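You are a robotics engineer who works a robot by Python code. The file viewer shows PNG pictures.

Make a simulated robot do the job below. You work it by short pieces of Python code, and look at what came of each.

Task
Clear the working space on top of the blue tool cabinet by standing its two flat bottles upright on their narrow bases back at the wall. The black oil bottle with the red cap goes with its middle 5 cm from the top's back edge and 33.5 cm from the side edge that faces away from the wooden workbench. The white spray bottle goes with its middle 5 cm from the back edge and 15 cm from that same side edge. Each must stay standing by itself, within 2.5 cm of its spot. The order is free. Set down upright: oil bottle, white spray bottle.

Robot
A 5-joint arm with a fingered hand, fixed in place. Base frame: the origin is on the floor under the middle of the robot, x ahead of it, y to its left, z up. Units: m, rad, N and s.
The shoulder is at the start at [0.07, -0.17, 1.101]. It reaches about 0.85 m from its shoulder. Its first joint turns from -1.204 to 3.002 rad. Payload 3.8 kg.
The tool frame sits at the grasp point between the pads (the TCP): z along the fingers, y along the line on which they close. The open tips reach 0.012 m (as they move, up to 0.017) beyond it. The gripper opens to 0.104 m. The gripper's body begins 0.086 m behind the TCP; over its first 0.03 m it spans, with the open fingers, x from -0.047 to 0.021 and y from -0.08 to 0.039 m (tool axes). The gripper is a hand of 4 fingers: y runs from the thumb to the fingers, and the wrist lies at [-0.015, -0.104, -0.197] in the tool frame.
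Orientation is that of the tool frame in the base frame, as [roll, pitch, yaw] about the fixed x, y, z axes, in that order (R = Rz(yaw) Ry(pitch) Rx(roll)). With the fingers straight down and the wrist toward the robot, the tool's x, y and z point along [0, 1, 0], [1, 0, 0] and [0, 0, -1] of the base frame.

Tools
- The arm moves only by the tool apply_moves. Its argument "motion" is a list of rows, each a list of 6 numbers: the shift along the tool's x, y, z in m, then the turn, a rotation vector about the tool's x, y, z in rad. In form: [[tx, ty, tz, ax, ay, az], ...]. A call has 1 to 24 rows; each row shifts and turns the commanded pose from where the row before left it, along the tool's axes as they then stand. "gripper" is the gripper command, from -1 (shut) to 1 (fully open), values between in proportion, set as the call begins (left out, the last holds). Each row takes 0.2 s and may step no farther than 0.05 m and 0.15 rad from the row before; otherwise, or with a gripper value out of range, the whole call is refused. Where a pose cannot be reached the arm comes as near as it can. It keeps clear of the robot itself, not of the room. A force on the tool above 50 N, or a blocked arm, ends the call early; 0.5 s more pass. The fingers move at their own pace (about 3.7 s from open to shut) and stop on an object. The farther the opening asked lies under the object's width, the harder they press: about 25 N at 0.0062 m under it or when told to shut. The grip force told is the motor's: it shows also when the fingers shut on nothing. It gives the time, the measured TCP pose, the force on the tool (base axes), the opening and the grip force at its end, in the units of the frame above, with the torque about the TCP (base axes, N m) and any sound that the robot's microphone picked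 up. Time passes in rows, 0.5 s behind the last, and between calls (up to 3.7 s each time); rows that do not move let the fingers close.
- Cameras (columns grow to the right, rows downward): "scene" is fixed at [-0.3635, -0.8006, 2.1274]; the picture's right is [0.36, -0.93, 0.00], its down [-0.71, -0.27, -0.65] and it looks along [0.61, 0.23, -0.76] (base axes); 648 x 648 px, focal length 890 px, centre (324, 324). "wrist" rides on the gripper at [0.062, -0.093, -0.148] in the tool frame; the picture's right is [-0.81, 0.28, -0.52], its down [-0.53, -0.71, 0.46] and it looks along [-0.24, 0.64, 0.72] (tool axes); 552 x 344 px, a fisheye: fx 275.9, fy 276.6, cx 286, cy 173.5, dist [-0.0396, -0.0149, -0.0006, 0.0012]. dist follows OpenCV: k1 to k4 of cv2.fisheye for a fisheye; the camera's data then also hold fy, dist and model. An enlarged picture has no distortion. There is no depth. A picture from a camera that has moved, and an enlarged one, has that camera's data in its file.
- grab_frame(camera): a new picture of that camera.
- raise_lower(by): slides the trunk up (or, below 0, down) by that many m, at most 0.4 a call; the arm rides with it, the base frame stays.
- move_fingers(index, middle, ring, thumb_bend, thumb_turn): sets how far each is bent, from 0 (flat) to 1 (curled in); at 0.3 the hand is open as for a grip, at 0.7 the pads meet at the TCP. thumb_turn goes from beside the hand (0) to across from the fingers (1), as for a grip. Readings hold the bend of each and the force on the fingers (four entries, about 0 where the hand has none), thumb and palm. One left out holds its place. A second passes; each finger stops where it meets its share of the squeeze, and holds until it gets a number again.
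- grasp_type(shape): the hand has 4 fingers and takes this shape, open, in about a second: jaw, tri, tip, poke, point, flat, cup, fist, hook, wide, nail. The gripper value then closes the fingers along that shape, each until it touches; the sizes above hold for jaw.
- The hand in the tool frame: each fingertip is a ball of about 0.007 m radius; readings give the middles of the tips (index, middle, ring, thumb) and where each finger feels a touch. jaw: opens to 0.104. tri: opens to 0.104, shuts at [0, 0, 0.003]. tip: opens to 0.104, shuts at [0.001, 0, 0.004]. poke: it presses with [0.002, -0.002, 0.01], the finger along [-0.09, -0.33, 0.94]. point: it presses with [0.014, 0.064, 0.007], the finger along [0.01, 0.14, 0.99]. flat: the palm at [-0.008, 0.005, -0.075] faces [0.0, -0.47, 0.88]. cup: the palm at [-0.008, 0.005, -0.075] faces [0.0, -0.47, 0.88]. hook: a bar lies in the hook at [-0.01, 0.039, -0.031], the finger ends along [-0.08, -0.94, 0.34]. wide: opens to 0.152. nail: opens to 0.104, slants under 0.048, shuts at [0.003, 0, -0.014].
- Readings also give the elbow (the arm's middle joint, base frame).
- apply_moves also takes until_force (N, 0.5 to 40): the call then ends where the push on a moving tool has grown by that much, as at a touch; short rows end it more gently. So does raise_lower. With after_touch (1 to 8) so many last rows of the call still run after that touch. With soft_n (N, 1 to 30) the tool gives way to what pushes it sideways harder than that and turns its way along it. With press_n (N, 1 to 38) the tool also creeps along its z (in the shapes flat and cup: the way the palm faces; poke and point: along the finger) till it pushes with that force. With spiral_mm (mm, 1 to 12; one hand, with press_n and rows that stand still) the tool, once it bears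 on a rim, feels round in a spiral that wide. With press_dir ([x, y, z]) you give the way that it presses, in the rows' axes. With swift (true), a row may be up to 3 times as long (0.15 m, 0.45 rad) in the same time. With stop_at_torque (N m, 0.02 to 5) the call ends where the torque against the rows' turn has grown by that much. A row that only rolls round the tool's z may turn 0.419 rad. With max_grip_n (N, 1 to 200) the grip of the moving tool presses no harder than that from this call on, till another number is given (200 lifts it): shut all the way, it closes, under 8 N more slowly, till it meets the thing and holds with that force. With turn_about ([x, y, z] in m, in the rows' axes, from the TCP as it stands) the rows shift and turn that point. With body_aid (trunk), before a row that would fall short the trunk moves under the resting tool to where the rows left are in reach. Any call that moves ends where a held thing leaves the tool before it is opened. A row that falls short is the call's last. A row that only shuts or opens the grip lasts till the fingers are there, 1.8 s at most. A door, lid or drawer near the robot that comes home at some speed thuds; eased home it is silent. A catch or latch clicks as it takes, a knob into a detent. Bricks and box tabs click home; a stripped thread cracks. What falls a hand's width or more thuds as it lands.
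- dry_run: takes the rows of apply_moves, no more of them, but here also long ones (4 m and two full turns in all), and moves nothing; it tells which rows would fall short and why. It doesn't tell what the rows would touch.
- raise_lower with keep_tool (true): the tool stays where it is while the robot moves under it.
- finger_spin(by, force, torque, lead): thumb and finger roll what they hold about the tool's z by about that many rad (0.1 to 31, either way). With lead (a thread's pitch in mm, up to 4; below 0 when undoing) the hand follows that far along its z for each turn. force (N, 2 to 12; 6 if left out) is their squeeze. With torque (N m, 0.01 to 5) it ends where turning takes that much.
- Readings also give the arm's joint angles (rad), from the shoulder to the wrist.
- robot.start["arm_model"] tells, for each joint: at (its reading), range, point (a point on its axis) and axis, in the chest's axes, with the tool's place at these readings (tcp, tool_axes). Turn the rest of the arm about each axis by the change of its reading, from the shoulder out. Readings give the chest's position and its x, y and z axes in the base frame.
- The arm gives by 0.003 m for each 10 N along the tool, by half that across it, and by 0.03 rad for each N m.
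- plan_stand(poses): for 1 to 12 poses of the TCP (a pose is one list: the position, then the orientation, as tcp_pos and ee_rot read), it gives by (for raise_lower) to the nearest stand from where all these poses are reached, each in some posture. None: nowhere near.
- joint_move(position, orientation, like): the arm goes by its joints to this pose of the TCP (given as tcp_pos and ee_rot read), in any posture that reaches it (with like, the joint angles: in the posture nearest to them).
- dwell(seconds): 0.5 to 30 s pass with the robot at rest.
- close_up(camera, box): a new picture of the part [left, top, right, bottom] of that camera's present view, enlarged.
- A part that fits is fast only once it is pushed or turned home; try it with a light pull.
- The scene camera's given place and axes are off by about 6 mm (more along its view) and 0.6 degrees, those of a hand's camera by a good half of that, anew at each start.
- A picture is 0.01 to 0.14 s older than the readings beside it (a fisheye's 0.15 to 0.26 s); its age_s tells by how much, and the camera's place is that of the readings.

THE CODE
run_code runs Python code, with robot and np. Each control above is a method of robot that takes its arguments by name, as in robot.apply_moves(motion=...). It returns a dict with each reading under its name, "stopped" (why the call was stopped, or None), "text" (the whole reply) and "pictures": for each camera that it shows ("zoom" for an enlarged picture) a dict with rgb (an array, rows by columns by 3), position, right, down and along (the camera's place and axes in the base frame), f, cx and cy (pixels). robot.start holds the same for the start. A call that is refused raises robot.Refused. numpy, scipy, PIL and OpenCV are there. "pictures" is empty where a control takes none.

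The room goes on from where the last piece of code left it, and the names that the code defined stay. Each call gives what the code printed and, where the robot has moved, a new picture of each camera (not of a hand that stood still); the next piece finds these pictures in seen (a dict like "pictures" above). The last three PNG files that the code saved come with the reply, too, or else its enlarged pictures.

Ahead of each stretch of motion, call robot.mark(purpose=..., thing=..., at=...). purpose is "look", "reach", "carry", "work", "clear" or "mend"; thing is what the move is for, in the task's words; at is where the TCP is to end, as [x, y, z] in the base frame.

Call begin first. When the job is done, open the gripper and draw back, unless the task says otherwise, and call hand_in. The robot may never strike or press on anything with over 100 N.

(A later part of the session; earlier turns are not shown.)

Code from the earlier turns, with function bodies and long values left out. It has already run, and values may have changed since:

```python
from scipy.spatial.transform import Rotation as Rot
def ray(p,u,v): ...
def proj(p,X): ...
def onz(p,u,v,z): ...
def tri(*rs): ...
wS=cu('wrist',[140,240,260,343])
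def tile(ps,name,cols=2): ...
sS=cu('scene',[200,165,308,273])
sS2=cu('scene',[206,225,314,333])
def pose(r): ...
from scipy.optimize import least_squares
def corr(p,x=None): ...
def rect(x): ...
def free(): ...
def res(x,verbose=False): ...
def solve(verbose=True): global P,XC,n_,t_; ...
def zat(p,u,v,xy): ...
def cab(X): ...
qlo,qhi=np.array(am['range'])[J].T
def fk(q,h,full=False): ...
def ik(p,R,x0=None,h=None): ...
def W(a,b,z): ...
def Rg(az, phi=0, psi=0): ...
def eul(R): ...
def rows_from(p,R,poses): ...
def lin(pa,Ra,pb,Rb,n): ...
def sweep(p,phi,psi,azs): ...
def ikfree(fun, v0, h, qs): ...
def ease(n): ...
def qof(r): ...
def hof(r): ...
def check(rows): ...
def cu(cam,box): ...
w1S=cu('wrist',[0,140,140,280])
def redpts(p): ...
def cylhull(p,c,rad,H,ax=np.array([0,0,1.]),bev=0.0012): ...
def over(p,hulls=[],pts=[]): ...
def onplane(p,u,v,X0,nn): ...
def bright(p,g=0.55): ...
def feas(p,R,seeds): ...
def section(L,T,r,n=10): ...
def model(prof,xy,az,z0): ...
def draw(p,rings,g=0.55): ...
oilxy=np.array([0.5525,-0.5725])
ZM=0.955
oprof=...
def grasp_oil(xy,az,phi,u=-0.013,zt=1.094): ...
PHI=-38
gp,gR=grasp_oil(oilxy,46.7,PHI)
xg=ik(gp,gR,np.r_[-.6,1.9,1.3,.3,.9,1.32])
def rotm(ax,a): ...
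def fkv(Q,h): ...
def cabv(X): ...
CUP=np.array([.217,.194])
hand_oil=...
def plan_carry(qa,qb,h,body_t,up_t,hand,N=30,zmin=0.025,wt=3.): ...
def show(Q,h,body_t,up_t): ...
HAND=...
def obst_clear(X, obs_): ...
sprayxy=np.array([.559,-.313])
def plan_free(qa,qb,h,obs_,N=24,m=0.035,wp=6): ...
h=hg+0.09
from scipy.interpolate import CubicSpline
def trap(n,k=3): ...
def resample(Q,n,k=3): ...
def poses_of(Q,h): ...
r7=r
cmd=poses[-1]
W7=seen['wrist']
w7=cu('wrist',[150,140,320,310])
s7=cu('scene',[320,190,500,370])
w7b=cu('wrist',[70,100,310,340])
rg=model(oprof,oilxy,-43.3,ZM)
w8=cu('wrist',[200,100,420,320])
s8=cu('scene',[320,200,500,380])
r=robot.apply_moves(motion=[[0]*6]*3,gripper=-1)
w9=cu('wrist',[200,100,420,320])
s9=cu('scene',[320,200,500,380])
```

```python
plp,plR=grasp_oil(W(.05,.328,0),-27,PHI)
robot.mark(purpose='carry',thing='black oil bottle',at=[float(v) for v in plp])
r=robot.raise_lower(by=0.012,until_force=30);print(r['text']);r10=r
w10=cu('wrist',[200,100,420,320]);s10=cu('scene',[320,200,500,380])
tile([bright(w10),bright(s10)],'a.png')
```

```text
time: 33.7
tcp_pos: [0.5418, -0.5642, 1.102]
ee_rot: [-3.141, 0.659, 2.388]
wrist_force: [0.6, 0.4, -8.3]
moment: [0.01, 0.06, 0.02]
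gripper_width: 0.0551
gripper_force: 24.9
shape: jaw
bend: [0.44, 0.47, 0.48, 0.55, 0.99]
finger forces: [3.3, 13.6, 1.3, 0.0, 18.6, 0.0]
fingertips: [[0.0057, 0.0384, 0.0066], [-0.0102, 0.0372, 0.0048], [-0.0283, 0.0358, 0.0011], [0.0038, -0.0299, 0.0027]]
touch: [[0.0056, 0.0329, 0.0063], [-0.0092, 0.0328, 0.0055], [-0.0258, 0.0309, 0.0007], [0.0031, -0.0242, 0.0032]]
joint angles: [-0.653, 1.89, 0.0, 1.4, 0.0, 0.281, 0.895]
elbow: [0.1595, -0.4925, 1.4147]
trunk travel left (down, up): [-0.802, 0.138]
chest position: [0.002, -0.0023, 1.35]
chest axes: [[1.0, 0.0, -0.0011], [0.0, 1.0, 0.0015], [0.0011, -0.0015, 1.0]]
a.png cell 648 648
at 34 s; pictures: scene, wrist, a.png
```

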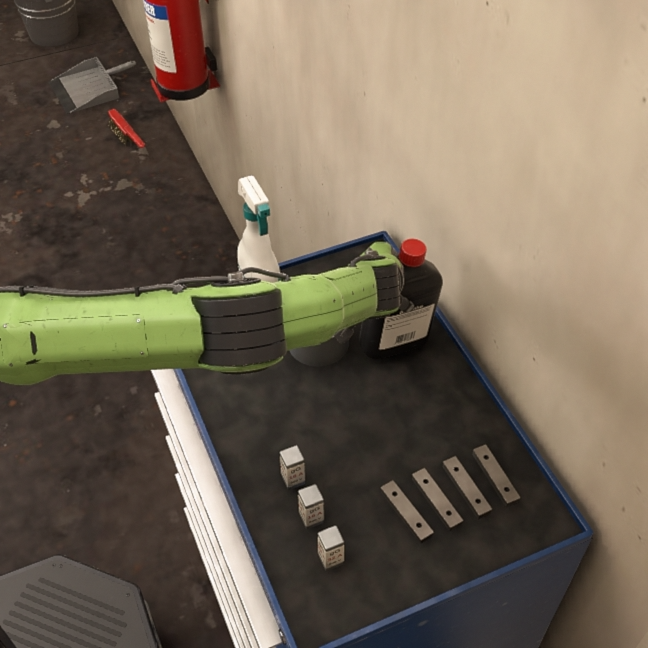

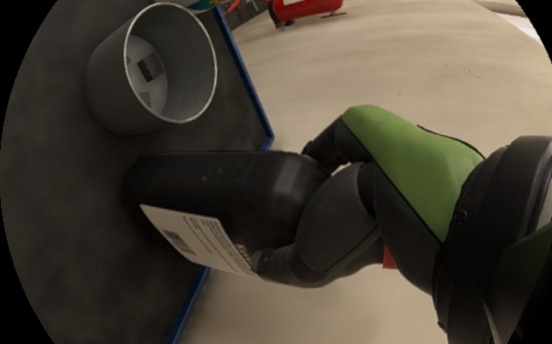

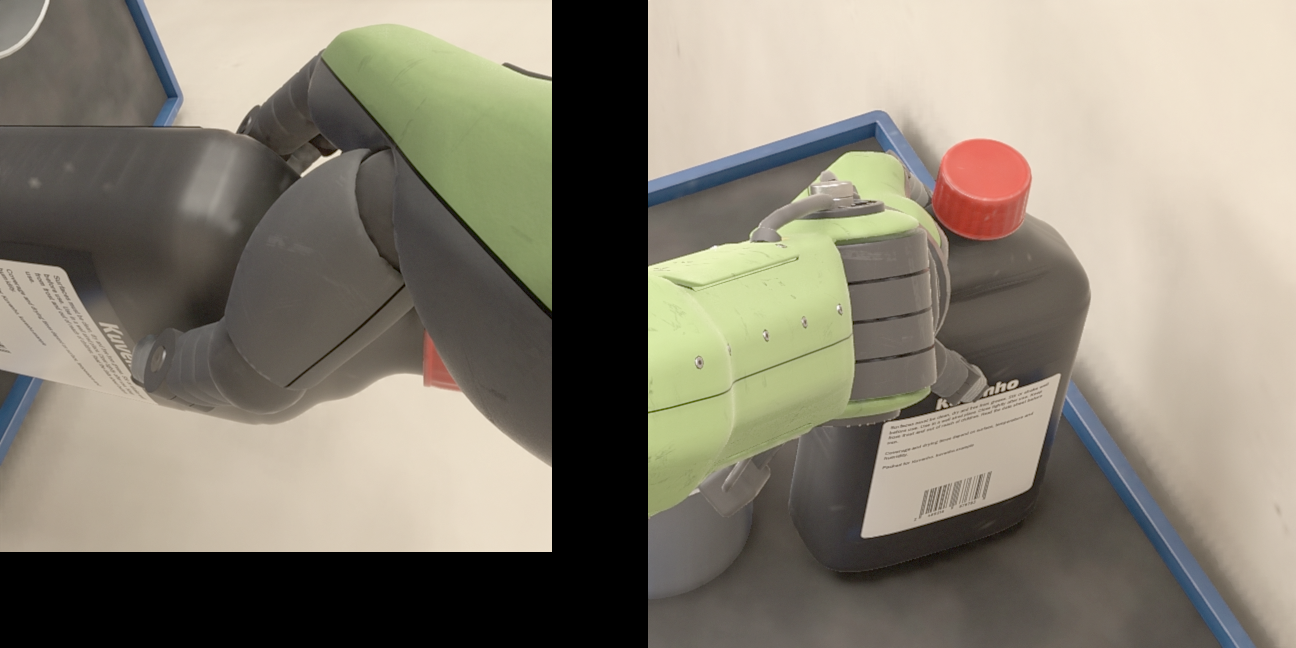

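```python
r=robot.dwell(seconds=1);print(r['text']);r11=r
w11=cu('wrist',[200,100,420,320]);s11=cu('scene',[320,200,500,380]);w11b=cu('wrist',[110,130,290,310])
tile([bright(w11),bright(s11),bright(w11b),bright(s8)],'a.png')
```

```text
time: 34.7
tcp_pos: [0.542, -0.5642, 1.1022]
ee_rot: [-3.141, 0.659, 2.388]
wrist_force: [0.0, 0.3, -9.3]
mean force: [-0.07, -0.02, -9.3]
moment: [-0.01, 0.05, 0.0]
gripper_width: 0.0562
gripper_force: 24.2
shape: jaw
bend: [0.44, 0.47, 0.48, 0.55, 1.0]
finger forces: [3.5, 13.9, 3.2, 0.0, 20.8, 0.0]
fingertips: [[0.0054, 0.0386, 0.0067], [-0.0102, 0.0372, 0.0048], [-0.0277, 0.0357, -0.0009], [0.0027, -0.0293, 0.0031]]
touch: [[0.0054, 0.0325, 0.0071], [-0.0098, 0.0329, 0.0054], [-0.0261, 0.0315, 0.0006], [0.0021, -0.0243, 0.0032]]
joint angles: [-0.653, 1.89, 0.0, 1.4, 0.0, 0.281, 0.895]
elbow: [0.1595, -0.4925, 1.4147]
trunk travel left (down, up): [-0.802, 0.138]
chest position: [0.0021, -0.0023, 1.35]
chest axes: [[1.0, 0.0, -0.0011], [0.0, 1.0, 0.0015], [0.0011, -0.0015, 1.0]]
a.png cell 648 648
at 35 s; pictures: scene, wrist, a.png
```

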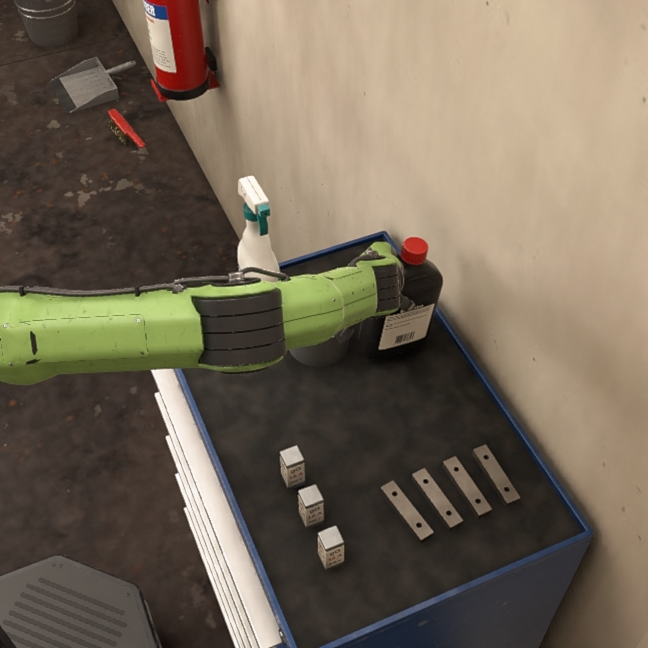

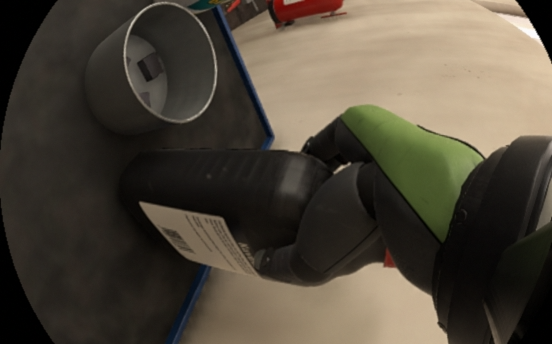

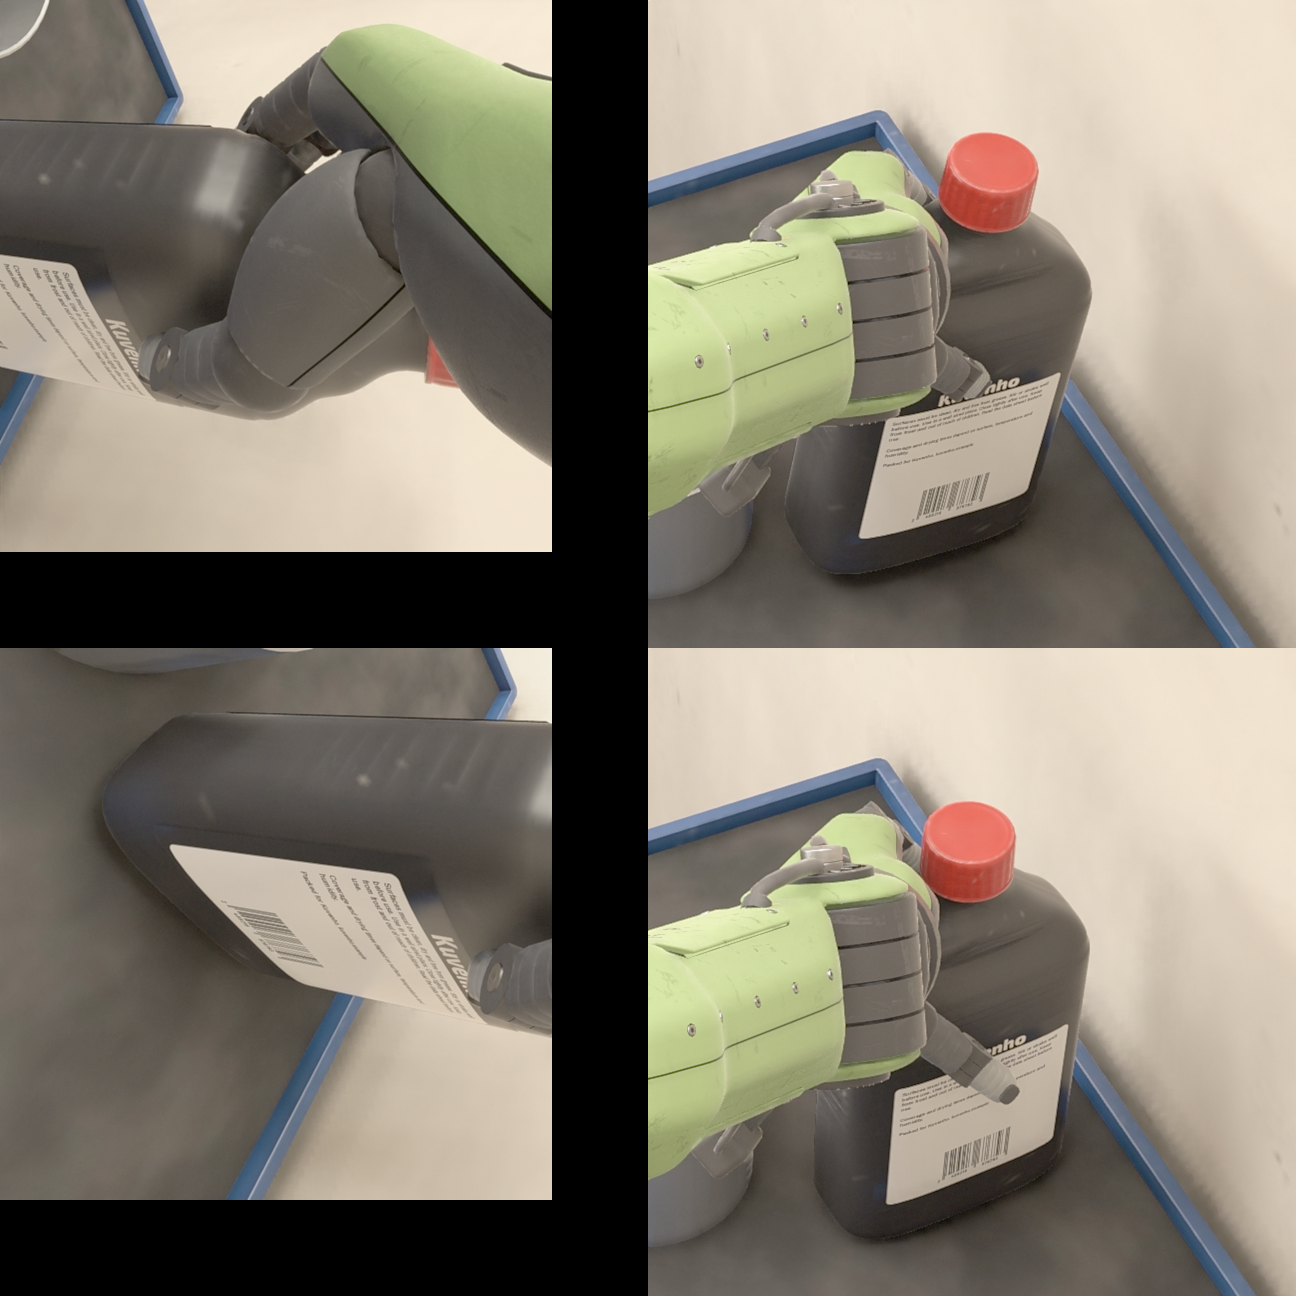

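```python
BL,e1=tri(ray(corr(s8),239,557),ray(corr(w7b),195,211));TL,e2=tri(ray(corr(s8),249,443),ray(corr(w7b),281,217))
Rb0=Rot.from_euler('z',-43.3,degrees=True).as_matrix();ob0=np.r_[oilxy,ZM]
print((BL-ob0)@Rb0,(TL-ob0)@Rb0,e1,e2)
fn=Rb0[:,1];fp=ob0-fn*0.0275
LB=(np.array([onplane(s8,u,v,fp,fn) for u,v in [(249,443),(419,376),(405,494),(239,557)]]+[onplane(s8,321,185,ob0,fn)])-ob0)@Rb0
print(LB)
def bottle_pose(views,ob,Rb,L=None):
    L=LB if L is None else L
    def f(x):
        X=L@(Rot.from_rotvec(x[3:]).as_matrix()@Rb).T+ob+x[:3];o=[]
        for p,idx,uv in views:
            for i,(u,v) in zip(idx,uv):
                oo,d=ray(corr(p),u,v);w=X[i]-oo;o.append((w-d*(w@d))*1000)
        return np.concatenate(o)
    ft=least_squares(f,np.zeros(6),x_scale=0.01);R=Rot.from_rotvec(ft.x[3:]).as_matrix()@Rb;o=ob+ft.x[:3]
    print('base',o,cab(o),'az',np.degrees(np.arctan2(R[1,0],R[0,0])).round(1),'tilt about long/short',np.degrees(np.arcsin(R[2,1])).round(1),np.degrees(np.arcsin(-R[2,0])).round(1),'rms mm',np.std(ft.fun).round(2))
    return o,R
ob,Rb=bottle_pose([(s11,range(5),[(239,419),(412,372),(379,490),(211,539),(343,164)]),(w11b,[3,0],[(168,196),(393,226)])],ob0,Rb0)
bottle_pose([(s8,range(5),[(249,443),(419,376),(405,494),(239,557),(321,185)]),(w7b,[3,0],[(195,211),(281,217)])],ob0,Rb0)
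p11,R11=pose(r11);Rtb=R11.T@Rb;otb=R11.T@(ob-p11)
def tool_for(base,az,Rtb,otb,tl=0,ts=0):
    Rb=Rot.from_euler('ZYX',[az,ts,tl],degrees=True).as_matrix();R=Rb@Rtb.T;return base-R@otb,R
for az in [-106,-108,-110,-112,-114,-116]:
    print(az,ik(*tool_for(W(.052,.328,ZM),az,Rtb,otb),np.r_[.5,.8,1.15,-1.2,0,1.4]))
```

```text
[-0.0412 -0.0258  0.0315] [-0.0399 -0.0247  0.1108] [0.000368241321162224, 0.00036824132116229234] [0.00022664420217068822, 0.00022664420217063643]
[[-0.0417 -0.0275  0.1144]
 [ 0.0428 -0.0275  0.1176]
 [ 0.0445 -0.0275  0.0345]
 [-0.0419 -0.0275  0.0342]
 [-0.0005 -0.      0.2305]]
base [ 0.5495 -0.5573  0.9592] [0.1033 0.2393 0.9592] az -45.2 tilt about long/short 0.9 6.3 rms mm 0.45
base [ 0.5544 -0.5719  0.952 ] [0.0895 0.2463 0.952 ] az -43.3 tilt about long/short -0.2 0.2 rms mm 0.2
-106 (array([ 0.3484,  0.7708,  1.2275, -1.015 , -0.0879,  1.4658]), np.float64(3.844448402849529e-12), np.float64(2.6383922916573736e-11))
-108 (array([ 0.376 ,  0.7839,  1.2641, -1.0942, -0.084 ,  1.4433]), np.float64(5.859111947488046e-13), np.float64(4.142872482059421e-12))
-110 (array([ 0.412 ,  0.7969,  1.2976, -1.176 , -0.0869,  1.4183]), np.float64(7.810898324216218e-14), np.float64(4.904749002798523e-13))
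-112 (array([ 0.4603,  0.8104,  1.3294, -1.264 , -0.0997,  1.3885]), np.float64(1.9502684741783923e-11), np.float64(2.6938489554780404e-11))
-114 (array([ 0.5339,  0.8261,  1.3618, -1.3691, -0.1325,  1.3478]), np.float64(4.69467288907104e-12), np.float64(1.266271201458053e-11))
-116 (array([ 0.6795,  0.8469,  1.3937, -1.5175, -0.2208,  1.277 ]), np.float64(0.0011584799843388732), np.float64(0.005604216144410704))
at 35 s; pictures: none, as the robot has not moved
```

```python
otb=R11.T@(ob+np.array([-.001,0,.002])-p11)
bodyB=np.vstack([m[::3] for m in model(oprof,[0,0],0,0)])
body_t=bodyB@Rtb.T+otb;up_t=Rtb[:,2]
tp,tR=tool_for(W(.051,.329,ZM),-115,Rtb,otb,ts=1.5)
xb,ep,er=ik(tp,tR,np.r_[.5,.8,1.15,-1.2,0,1.4]);print(xb,ep,er)
hc=1.44
print('hand amin',cabv(tp+hand_oil@tR.T)[:,0])
Q=plan_carry(xg[0][:5],xb[:5],hc,body_t,up_t,hand_oil,zmin=0.035,wt=3.)
show(Q,hc,body_t,up_t)
```

```text
[ 0.5113  0.814   1.2986 -1.3029 -0.0896  1.375 ] 1.1952111947618022e-10 1.697720695201857e-10
hand amin [0.0207 0.0055 0.0002 0.0238 0.0098 0.0324 0.0521 0.2227 0.1071]
[-0.65  1.89  1.4   0.28  0.9 ] [0.103 0.248 1.196] az 47 tilt 6.1 low 0.094 amin 0.032 cup 0.015
[-0.65  1.87  1.45  0.17  0.85] [0.103 0.251 1.188] az 45 tilt 3.0 low 0.089 amin 0.031 cup 0.024
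[-0.64  1.84  1.49  0.08  0.83] [0.104 0.255 1.18 ] az 43 tilt 1.3 low 0.083 amin 0.033 cup 0.029
[-0.65  1.83  1.53 -0.    0.83] [0.107 0.258 1.173] az 40 tilt 0.5 low 0.077 amin 0.035 cup 0.031
[-0.65  1.81  1.56 -0.08  0.84] [0.11  0.262 1.165] az 38 tilt 0.3 low 0.069 amin 0.038 cup 0.031
[-0.66  1.8   1.59 -0.14  0.86] [0.114 0.266 1.158] az 35 tilt 0.1 low 0.062 amin 0.041 cup 0.03
[-0.67  1.79  1.62 -0.21  0.88] [0.119 0.27  1.15 ] az 32 tilt 0.1 low 0.055 amin 0.045 cup 0.028
[-0.68  1.78  1.65 -0.28  0.9 ] [0.124 0.274 1.144] az 29 tilt 0.1 low 0.048 amin 0.05 cup 0.027
[-0.68  1.76  1.69 -0.36  0.9 ] [0.13  0.279 1.138] az 27 tilt 0.7 low 0.043 amin 0.054 cup 0.026
[-0.67  1.73  1.73 -0.44  0.89] [0.136 0.284 1.134] az 24 tilt 1.6 low 0.038 amin 0.058 cup 0.025
[-0.65  1.68  1.78 -0.54  0.86] [0.143 0.289 1.132] az 21 tilt 3.1 low 0.035 amin 0.062 cup 0.024
[-0.6   1.6   1.83 -0.64  0.8 ] [0.151 0.295 1.131] az 18 tilt 5.0 low 0.033 amin 0.066 cup 0.024
[-0.54  1.5   1.88 -0.77  0.72] [0.16  0.3   1.131] az 13 tilt 7.0 low 0.032 amin 0.07 cup 0.024
[-0.44  1.37  1.92 -0.91  0.62] [0.167 0.305 1.132] az 8 tilt 8.6 low 0.032 amin 0.076 cup 0.025
[-0.33  1.23  1.94 -1.06  0.5 ] [0.173 0.31  1.132] az 1 tilt 9.3 low 0.032 amin 0.083 cup 0.027
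[-0.2   1.1   1.94 -1.21  0.4 ] [0.176 0.313 1.132] az -6 tilt 8.4 low 0.033 amin 0.091 cup 0.03
[-0.08  1.01  1.91 -1.35  0.31] [0.177 0.315 1.132] az -13 tilt 6.2 low 0.033 amin 0.101 cup 0.034
[ 0.02  0.94  1.86 -1.45  0.25] [0.175 0.316 1.132] az -18 tilt 3.7 low 0.035 amin 0.108 cup 0.038
[ 0.09  0.9   1.81 -1.51  0.21] [0.171 0.317 1.133] az -22 tilt 1.7 low 0.036 amin 0.112 cup 0.042
[ 0.15  0.88  1.76 -1.53  0.18] [0.165 0.317 1.134] az -24 tilt 0.5 low 0.039 amin 0.111 cup 0.044
[ 0.18  0.87  1.73 -1.54  0.16] [0.158 0.318 1.136] az -25 tilt 0.2 low 0.041 amin 0.106 cup 0.046
[ 0.21  0.86  1.69 -1.53  0.14] [0.15  0.318 1.139] az -25 tilt 0.4 low 0.043 amin 0.098 cup 0.05
[ 0.24  0.86  1.66 -1.51  0.12] [0.141 0.318 1.141] az -25 tilt 0.3 low 0.045 amin 0.089 cup 0.054
[ 0.27  0.86  1.62 -1.48  0.09] [0.131 0.319 1.144] az -25 tilt 0.2 low 0.048 amin 0.079 cup 0.06
[ 0.3   0.85  1.58 -1.46  0.07] [0.122 0.319 1.146] az -24 tilt 0.1 low 0.051 amin 0.069 cup 0.066
[ 0.32  0.85  1.54 -1.43  0.04] [0.112 0.319 1.149] az -24 tilt 0.0 low 0.053 amin 0.059 cup 0.073
[ 0.36  0.84  1.5  -1.4   0.01] [0.102 0.32  1.151] az -23 tilt 0.1 low 0.056 amin 0.048 cup 0.08
[ 0.39  0.84  1.46 -1.38 -0.02] [0.092 0.32  1.154] az -23 tilt 0.1 low 0.058 amin 0.038 cup 0.087
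[ 0.43  0.83  1.41 -1.35 -0.05] [0.082 0.32  1.156] az -23 tilt 0.2 low 0.06 amin 0.028 cup 0.094
[ 0.47  0.82  1.36 -1.33 -0.07] [0.072 0.321 1.158] az -23 tilt 0.7 low 0.062 amin 0.018 cup 0.101
[ 0.51  0.81  1.3  -1.3  -0.09] [0.062 0.321 1.161] az -23 tilt 1.5 low 0.064 amin 0.008 cup 0.107
at 35 s; pictures: none, as the robot has not moved
```

```python
def plan_carry(qa,qb,h,body_t,up_t,hand,N=30,zmin=0.025,wt=3.,cupd=0.075):
    def unpack(x): return np.vstack([qa,x.reshape(-1,5),qb])
    ramp=np.minimum(1,np.arange(N+1)/8)
    def f(x):
        Q=unpack(x);p,R,_=fkv(Q,h)
        B=cabv(p[:,None]+np.einsum('nij,kj->nki',R,body_t));Hn=cabv(p[:,None]+np.einsum('nij,kj->nki',R,hand))
        up=R@up_t;dq=np.diff(Q,axis=0)
        r=[dq.ravel()*1.0,np.diff(dq,axis=0).ravel()*3,np.diff(p,axis=0).ravel()*10,np.diff(p,2,axis=0).ravel()*40,(up[:,:2]*ramp[:,None]).ravel()*wt,
           30*np.maximum(0,ZM+zmin-B[...,2].min(1)),30*np.maximum(0,0.004-B[...,0].min(1)),30*np.maximum(0,-0.004-Hn[...,0].min(1)),
           30*ramp**3*np.maximum(0,cupd-np.linalg.norm(B[...,:2]-CUP,axis=2).min(1))]
        return np.concatenate(r)
    o=least_squares(f,np.linspace(qa,qb,N+1)[1:-1].ravel(),bounds=(np.tile(qlo+.05,N-1),np.tile(qhi-.05,N-1)),max_nfev=60)
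    return unpack(o.x)
Q=plan_carry(xg[0][:5],xb[:5],hc,body_t,up_t,hand_oil,zmin=0.035,wt=3.,cupd=0.09)
show(Q[::2],hc,body_t,up_t)
p,R,_=fkv(Q,hc);print('spray clr',obst_clear(p[:,None]+np.einsum('nij,kj->nki',R,HAND),[(sprayxy,.062,1.235)]).min())
r=robot.raise_lower(by=float(hc-1.3495),until_force=20);print(r['text']);r12=r
cmd=(cmd[0]+[0,0,hc-h],cmd[1]);h=hc
poses=poses_of(resample(Q,24),h);rows=rows_from(*cmd,poses);check(rows)
```

```text
[-0.65  1.89  1.4   0.28  0.9 ] [0.103 0.248 1.196] az 47 tilt 6.1 low 0.094 amin 0.032 cup 0.015
[-0.66  1.86  1.47  0.11  0.88] [0.103 0.258 1.179] az 42 tilt 3.4 low 0.08 amin 0.03 cup 0.027
[-0.68  1.83  1.53 -0.04  0.89] [0.105 0.268 1.164] az 37 tilt 1.5 low 0.067 amin 0.032 cup 0.035
[-0.69  1.81  1.58 -0.19  0.91] [0.111 0.279 1.15 ] az 31 tilt 0.7 low 0.054 amin 0.038 cup 0.039
[-0.69  1.77  1.65 -0.33  0.92] [0.12  0.289 1.139] az 26 tilt 0.6 low 0.043 amin 0.045 cup 0.04
[-0.65  1.67  1.73 -0.51  0.87] [0.133 0.3   1.132] az 20 tilt 3.3 low 0.035 amin 0.051 cup 0.039
[-0.52  1.48  1.84 -0.75  0.71] [0.148 0.311 1.131] az 12 tilt 7.6 low 0.032 amin 0.058 cup 0.039
[-0.29  1.21  1.9  -1.06  0.48] [0.161 0.32  1.132] az -1 tilt 9.7 low 0.032 amin 0.071 cup 0.042
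[-0.04  0.99  1.85 -1.36  0.29] [0.165 0.323 1.132] az -16 tilt 6.0 low 0.033 amin 0.092 cup 0.048
[ 0.13  0.9   1.75 -1.5   0.2 ] [0.16  0.324 1.133] az -24 tilt 1.4 low 0.037 amin 0.104 cup 0.052
[ 0.21  0.87  1.68 -1.52  0.15] [0.148 0.324 1.137] az -26 tilt 0.3 low 0.041 amin 0.097 cup 0.056
[ 0.26  0.86  1.62 -1.49  0.11] [0.133 0.323 1.142] az -26 tilt 0.3 low 0.046 amin 0.082 cup 0.063
[ 0.31  0.85  1.55 -1.44  0.06] [0.116 0.323 1.147] az -25 tilt 0.1 low 0.051 amin 0.063 cup 0.073
[ 0.37  0.84  1.48 -1.39  0.01] [0.098 0.322 1.151] az -23 tilt 0.1 low 0.056 amin 0.044 cup 0.085
[ 0.43  0.83  1.4  -1.34 -0.05] [0.08  0.322 1.156] az -23 tilt 0.2 low 0.061 amin 0.026 cup 0.097
[ 0.51  0.81  1.3  -1.3  -0.09] [0.062 0.321 1.161] az -23 tilt 1.5 low 0.064 amin 0.008 cup 0.107
spray clr 0.08005470656982205
time: 40.9
tcp_pos: [0.5424, -0.5649, 1.1946]
ee_rot: [-3.141, 0.659, 2.388]
wrist_force: [-0.7, 0.6, -10.3]
moment: [-0.02, 0.1, 0.01]
gripper_width: 0.056
gripper_force: 24.7
shape: jaw
bend: [0.44, 0.47, 0.48, 0.55, 1.0]
finger forces: [2.8, 13.7, 2.7, 0.0, 19.2, 0.1]
fingertips: [[0.0054, 0.0386, 0.0067], [-0.0102, 0.0372, 0.0048], [-0.0277, 0.0357, -0.0009], [0.0011, -0.0294, 0.0032]]
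touch: [[0.006, 0.0319, 0.0067], [-0.0103, 0.033, 0.0055], [-0.0254, 0.0323, 0.001], [0.0001, -0.0246, 0.0024]]
joint angles: [-0.653, 1.887, 0.0, 1.403, 0.0, 0.279, 0.892]
elbow: [0.1591, -0.4938, 1.5083]
trunk travel left (down, up): [-0.892, 0.048]
chest position: [0.0024, -0.0027, 1.442]
chest axes: [[1.0, 0.0, -0.001], [0.0, 1.0, 0.0014], [0.001, -0.0014, 1.0]]
rows 24 max step 0.0135 0.185
every row is in reach
fingertips at the last pose, as now bent (base frame): [[0.557, -0.659, 1.151], [0.552, -0.669, 1.163], [0.548, -0.677, 1.178], [0.495, -0.634, 1.158]]
at 41 s; pictures: scene, wrist
```

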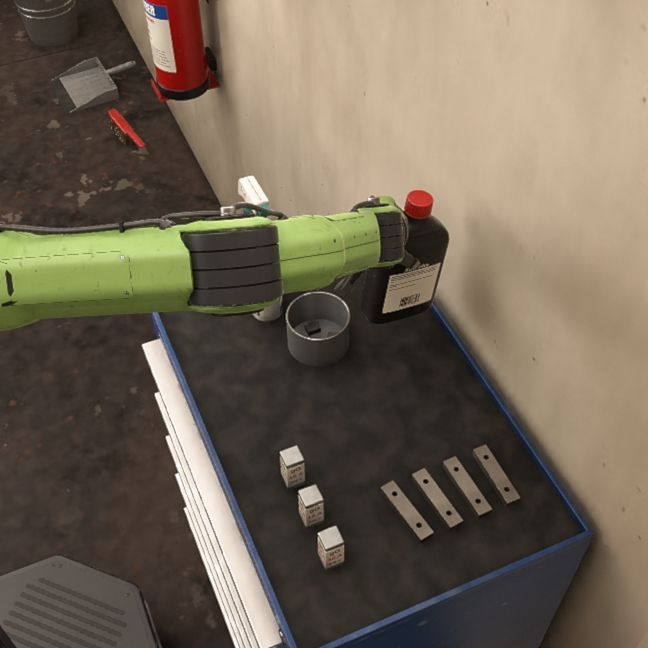

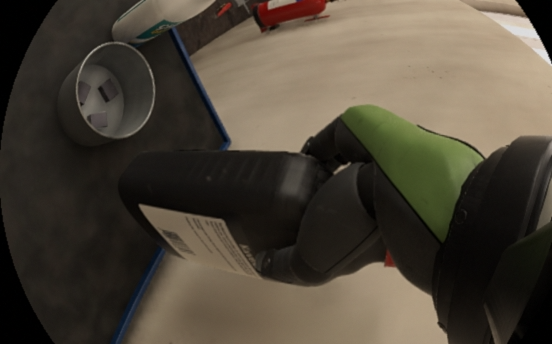

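```python
def resample2(Q,n,h,k=3,wr=0.2,wq=0.03):
    Qf=CubicSpline(np.linspace(0,1,len(Q)),Q)(np.linspace(0,1,400));p,R,_=fkv(Qf,h)
    dr=np.linalg.norm(Rot.from_matrix(np.swapaxes(R[:-1],1,2)@R[1:]).as_rotvec(),axis=1)
    ds=np.sqrt(np.sum(np.diff(p,axis=0)**2,1)+(wr*dr)**2+wq**2*np.sum(np.diff(Qf,axis=0)**2,1))
    S=np.r_[0,np.cumsum(ds)];return CubicSpline(S/S[-1],Qf)(trap(n,k))
poses=poses_of(resample2(Q,24,h,wr=0.15),h);rows=rows_from(*cmd,poses);check(rows)
r=robot.apply_moves(motion=rows);print(r['text']);r13=r;cmd=poses[-1];print(cmd[0],eul(cmd[1]))
w13b=cu('wrist',[110,130,290,310]);s13=cu('scene',[370,240,550,420])
tile([bright(w13b),bright(s13)],'a.png')
```

```text
rows 24 max step 0.017 0.109
every row is in reach
fingertips at the last pose, as now bent (base frame): [[0.557, -0.659, 1.15], [0.552, -0.669, 1.163], [0.548, -0.677, 1.178], [0.495, -0.634, 1.158]]
time: 46.8
tcp_pos: [0.5225, -0.6448, 1.1594]
ee_rot: [-3.115, 0.742, 1.189]
wrist_force: [-0.5, 0.4, -9.6]
moment: [0.07, -0.01, 0.01]
gripper_width: 0.0564
gripper_force: 25.9
shape: jaw
bend: [0.45, 0.47, 0.48, 0.55, 1.0]
finger forces: [2.6, 14.4, 2.2, 0.0, 19.0, 0.0]
fingertips: [[0.0061, 0.0371, 0.0072], [-0.01, 0.036, 0.0038], [-0.0276, 0.0364, 0.001], [0.0009, -0.0309, 0.0026]]
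touch: [[0.0056, 0.0321, 0.0071], [-0.0102, 0.0322, 0.0053], [-0.0262, 0.0313, 0.001], [0.0, -0.0257, 0.0031]]
joint angles: [0.504, 0.815, 0.0, 1.311, 0.0, -1.307, -0.086]
elbow: [0.2079, -0.4174, 1.25]
joints allow a turn about the tool's z of: [0.0, 0.0]
trunk travel left (down, up): [-0.892, 0.048]
chest position: [0.0017, -0.0015, 1.4413]
chest axes: [[1.0, 0.0, -0.001], [0.0, 1.0, 0.0015], [0.001, -0.0015, 1.0]]
[ 0.5217 -0.6444  1.1607] [-3.1149  0.7412  1.1872]
a.png cell 648 648
at 47 s; pictures: scene, wrist, a.png
```

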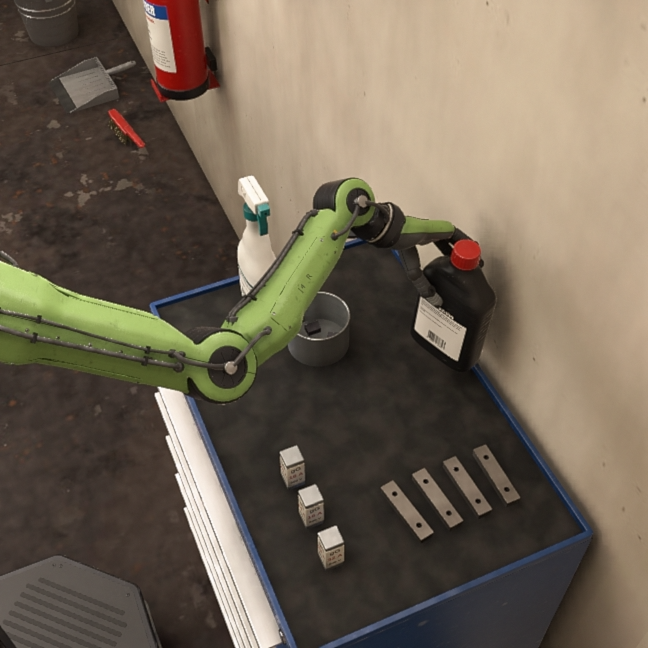

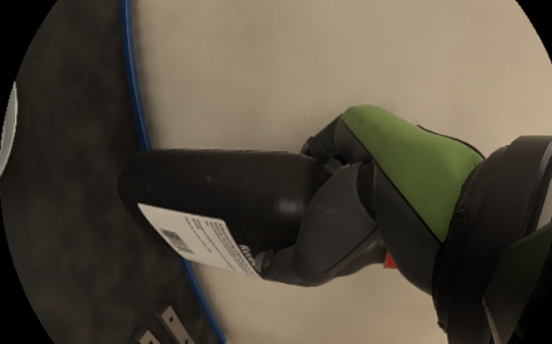

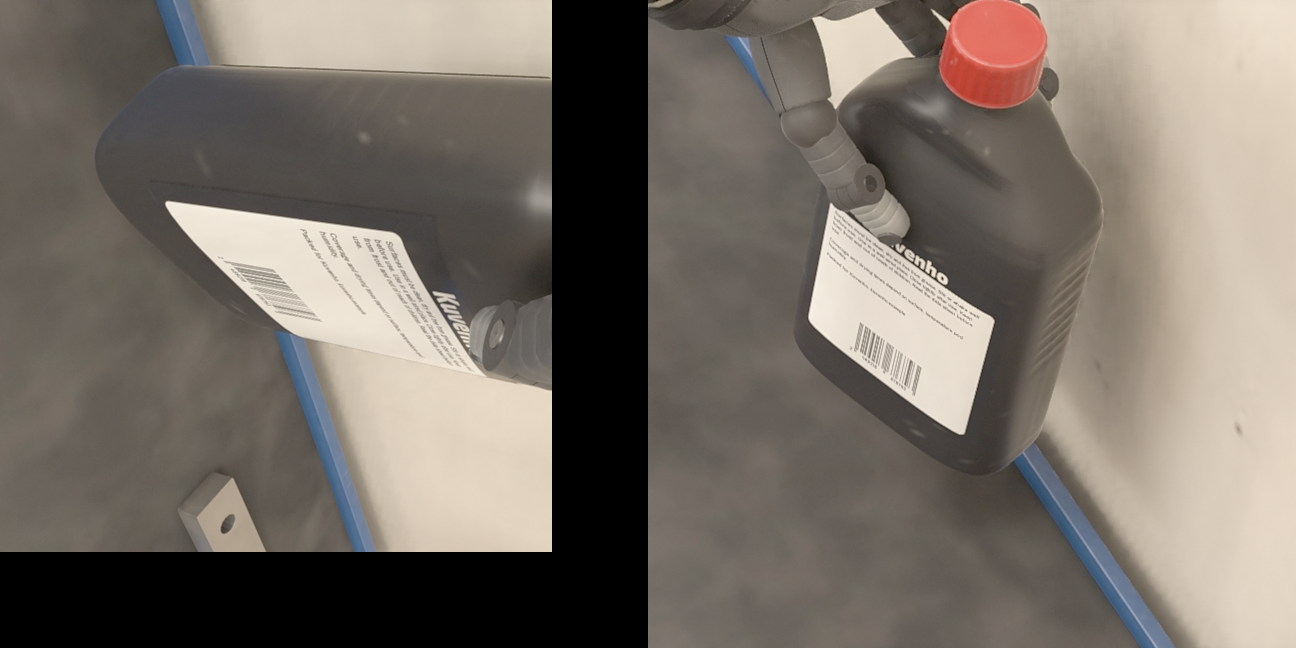

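```python
p13,R13=pose(r13)
ob13,Rb13=bottle_pose([(s13,[1,2,3,4],[(347,320),(316,436),(160,319),(351,33)]),(w13b,[3,0],[(163,200),(394,232)])],p13+R13@otb,R13@Rtb)
print('amin',cabv(bodyB@Rb13.T+ob13)[:28,0].min(),'low',(bodyB@Rb13.T+ob13)[:,2].min())
print('rim inner top in wrist',[cab(onz(corr(w13b),u,v,P['B'][2])) for u,v in [(172,0),(195,64),(291,337),(361,551)]])
print('rim outer',[cab(onz(corr(w13b),u,v,P['B'][2])) for u,v in [(189,0),(374,551)]])
wide=cu('wrist',[0,200,140,340])
tile([wide],'a.png',1)
```

```text
base [ 0.5257 -0.6497  1.0207] [0.055  0.3217 1.0207] az -111.9 tilt about long/short -0.3 3.6 rms mm 0.66
amin 0.009108823740027753 low 1.0171880043457526
rim inner top in wrist [array([0.0018, 0.2549, 0.9659]), array([0.0015, 0.2855, 0.9659]), array([0.0017, 0.4508, 0.9659]), array([0.0056, 0.6345, 0.9659])]
rim outer [array([-0.0067,  0.2568,  0.9659]), array([-0.004 ,  0.649 ,  0.9659])]
a.png cell 552 552
at 47 s; pictures: a.png
```

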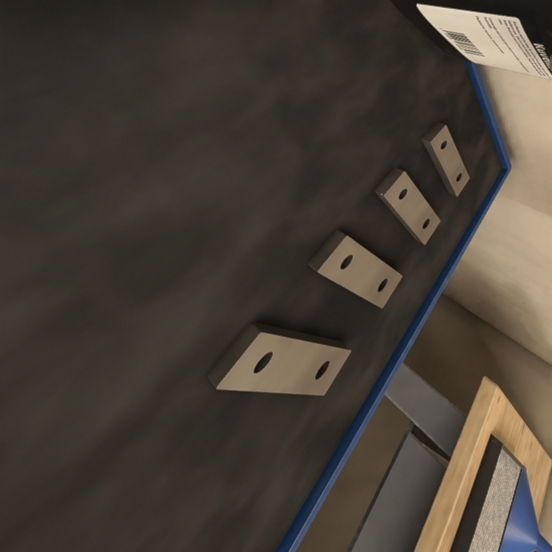

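```python
robot.mark(purpose='carry',thing='black oil bottle',at=[float(p13[0]),float(p13[1]),1.094])
r=robot.raise_lower(by=-0.070,until_force=8);print(r['text']);r14=r
w14b=cu('wrist',[110,130,290,310]);s14=cu('scene',[370,255,550,435])
tile([bright(w14b),bright(s14)],'a.png')
```

```text
time: 51.6
tcp_pos: [0.5223, -0.6432, 1.094]
ee_rot: [-3.119, 0.744, 1.185]
wrist_force: [-0.7, 1.1, -2.8]
moment: [-0.03, -0.02, -0.03]
gripper_width: 0.0562
gripper_force: 25.3
shape: jaw
bend: [0.45, 0.48, 0.48, 0.55, 1.0]
finger forces: [2.3, 14.8, 2.4, 0.0, 19.8, 0.0]
fingertips: [[0.0061, 0.0371, 0.0072], [-0.0113, 0.0359, 0.0048], [-0.0271, 0.0365, 0.0002], [0.0009, -0.0309, 0.0026]]
touch: [[0.0062, 0.0332, 0.006], [-0.011, 0.0319, 0.004], [-0.0256, 0.0306, 0.0012], [-0.0001, -0.0249, 0.0031]]
joint angles: [0.506, 0.817, 0.0, 1.316, 0.0, -1.311, -0.087]
elbow: [0.2081, -0.4162, 1.1808]
trunk travel left (down, up): [-0.822, 0.118]
chest position: [0.0012, -0.0011, 1.3691]
chest axes: [[1.0, 0.0, -0.0006], [0.0, 1.0, 0.0008], [0.0006, -0.0008, 1.0]]
a.png cell 648 648
at 52 s; pictures: scene, wrist, a.png
```

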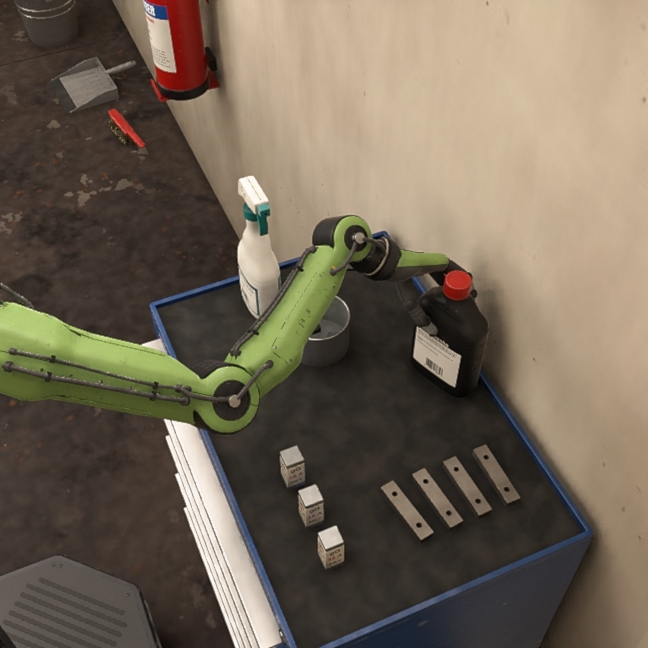

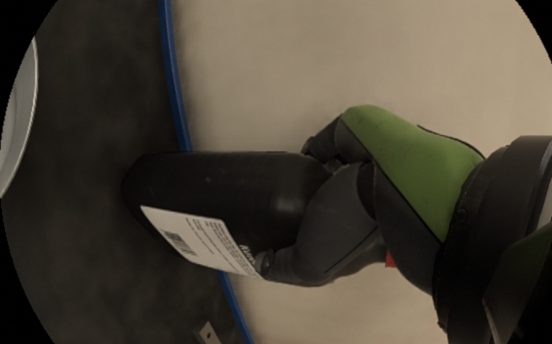

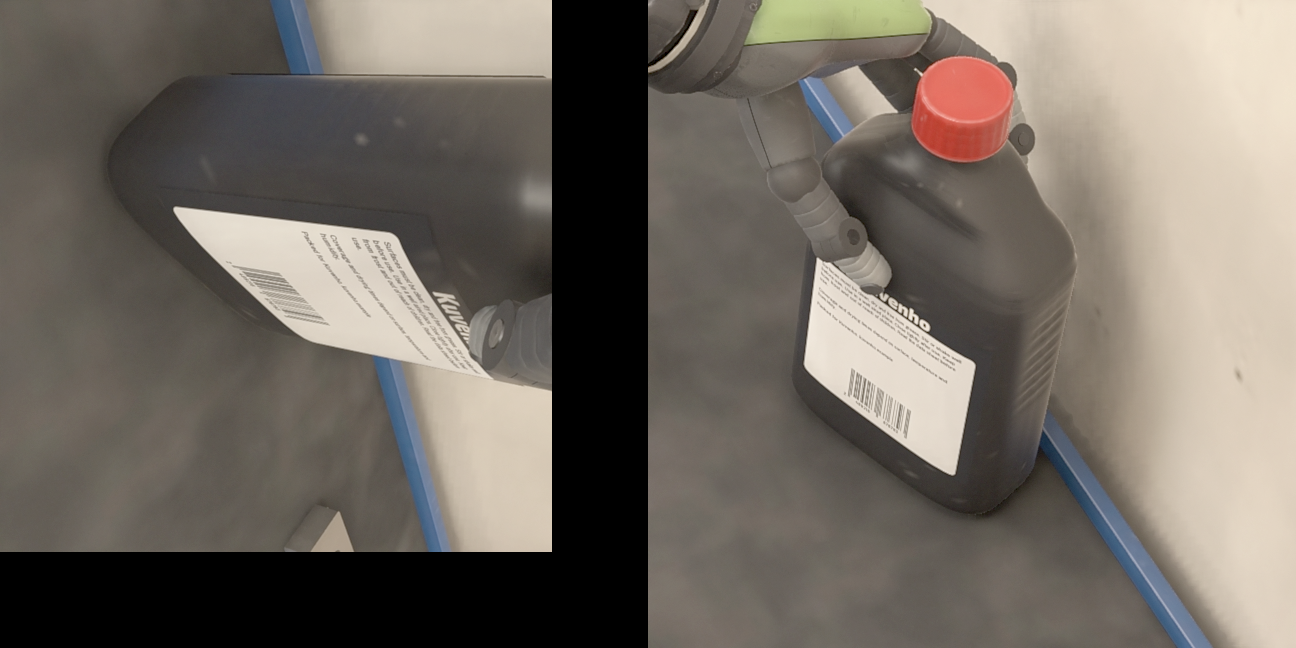

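```python
p14,R14=pose(r14)
ob14,Rb14=bottle_pose([(s14,[1,2,3,4],[(327,363),(307,476),(156,365),(317,88)]),(w14b,[3,0],[(171,206),(392,232)])],p14+R14@otb,R14@Rtb)
print('amin',cabv(bodyB@Rb14.T+ob14)[:14,0].min(),'low',(bodyB@Rb14.T+ob14)[:,2].min())
print(cabv(p14+np.array(r14['fingertips'])@R14.T))
print(cabv(p14+hand_oil@R14.T))
```

```text
base [ 0.5232 -0.6557  0.9559] [0.0526 0.3277 0.9559] az -112.3 tilt about long/short 0.3 0.5 rms mm 0.65
amin 0.009222049423649575 low 0.9553405275738602
[[0.0276 0.3061 1.084 ]
 [0.0244 0.3168 1.0975]
 [0.0204 0.3244 1.1116]
 [0.0904 0.332  1.092 ]]
[[0.0212 0.2649 1.1079]
 [0.0061 0.2802 1.1261]
 [0.0008 0.2979 1.1431]
 [0.0242 0.2961 1.0808]
 [0.0103 0.3294 1.114 ]
 [0.0332 0.2795 1.1914]
 [0.0528 0.2327 1.1446]
 [0.2234 0.2106 1.1379]
 [0.1075 0.3406 1.0919]]
at 52 s; pictures: none, as the robot has not moved
```

```python
print(cab(P['seam0']),cab(P['seam1']))
def sec2(L,T,e=2.6,n=40):
    a=np.linspace(0,2*np.pi,n,endpoint=False);return np.c_[L*np.sign(np.cos(a))*abs(np.cos(a))**(2/e),T*np.sign(np.sin(a))*abs(np.sin(a))**(2/e)]
def spray_model():
    o=[np.c_[sec2(L,T,e),np.full(40,z)] for z,L,T,e in [(.004,.046,.026,2.6),(.12,.047,.027,2.6),(.165,.027,.02,2.2),(.195,.014,.014,2),(.206,.017,.017,2),(.223,.017,.017,2)]]
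    for y in (-.013,.013): o.append(np.array([[-.028,y,.24],[-.028,y,.27],[.045,y,.274],[.047,y,.252],[0,y,.236]]))
    o.append(np.array([[.047,-.008,.27],[.06,-.008,.27],[.06,.008,.27],[.047,.008,.27]]))
    return o
def place_model(m,base,az): Rz=Rot.from_euler('z',az,degrees=True).as_matrix();return [x@Rz.T+base for x in m]
sb=W(.269,.063,ZM);rg=place_model(spray_model(),sb,-135)
tile([draw(sS,rg,1),draw(sS2,rg,1),draw(wS,rg,1),draw(w1S,rg,1)],'a.png')
seedsAll=[np.r_[.6,.4,1.8,-1.9,.5,1.44],np.r_[1.9,.4,.5,-1.7,0,1.0],np.r_[1.2,.5,1.,-1.6,0,1.25],np.r_[-.1,.7,1.9,-1.2,.8,1.45],np.r_[-.6,1.7,1.5,0,1.5,1.45]]
for phi in [0,10,20,30,40,50]:
    for nm,p in [('pick',W(.269,.063,1.212)),('place',W(.046,.143,1.212))]:
        sol=[]
        for x0 in seedsAll:
            x,ep,er=ik(p,Rg(-45,phi,0),x0)
            if ep<1e-3 and not any(np.abs(x-y).max()<0.05 for y in sol): sol.append(x)
        print(phi,nm,[x.round(2) for x in sol])
```

```text
[0.2687 0.0351 1.2265] [0.2689 0.1009 1.23  ]
a.png cell 648 648
0 pick []
0 place [array([ 1.26,  0.58,  0.88, -1.56,  0.29,  1.33])]
10 pick []
10 place [array([ 1.61,  0.58,  0.65, -1.59,  0.25,  1.21])]
20 pick []
20 place [array([ 1.9 ,  0.59,  0.33, -1.47,  0.27,  1.14])]
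30 pick []
30 place []
40 pick [array([ 2.27,  0.29,  0.63, -1.99,  0.71,  0.86])]
40 place []
50 pick [array([ 2.6 ,  0.3 ,  0.03, -1.61,  0.8 ,  0.81])]
50 place []
at 52 s; pictures: a.png
```

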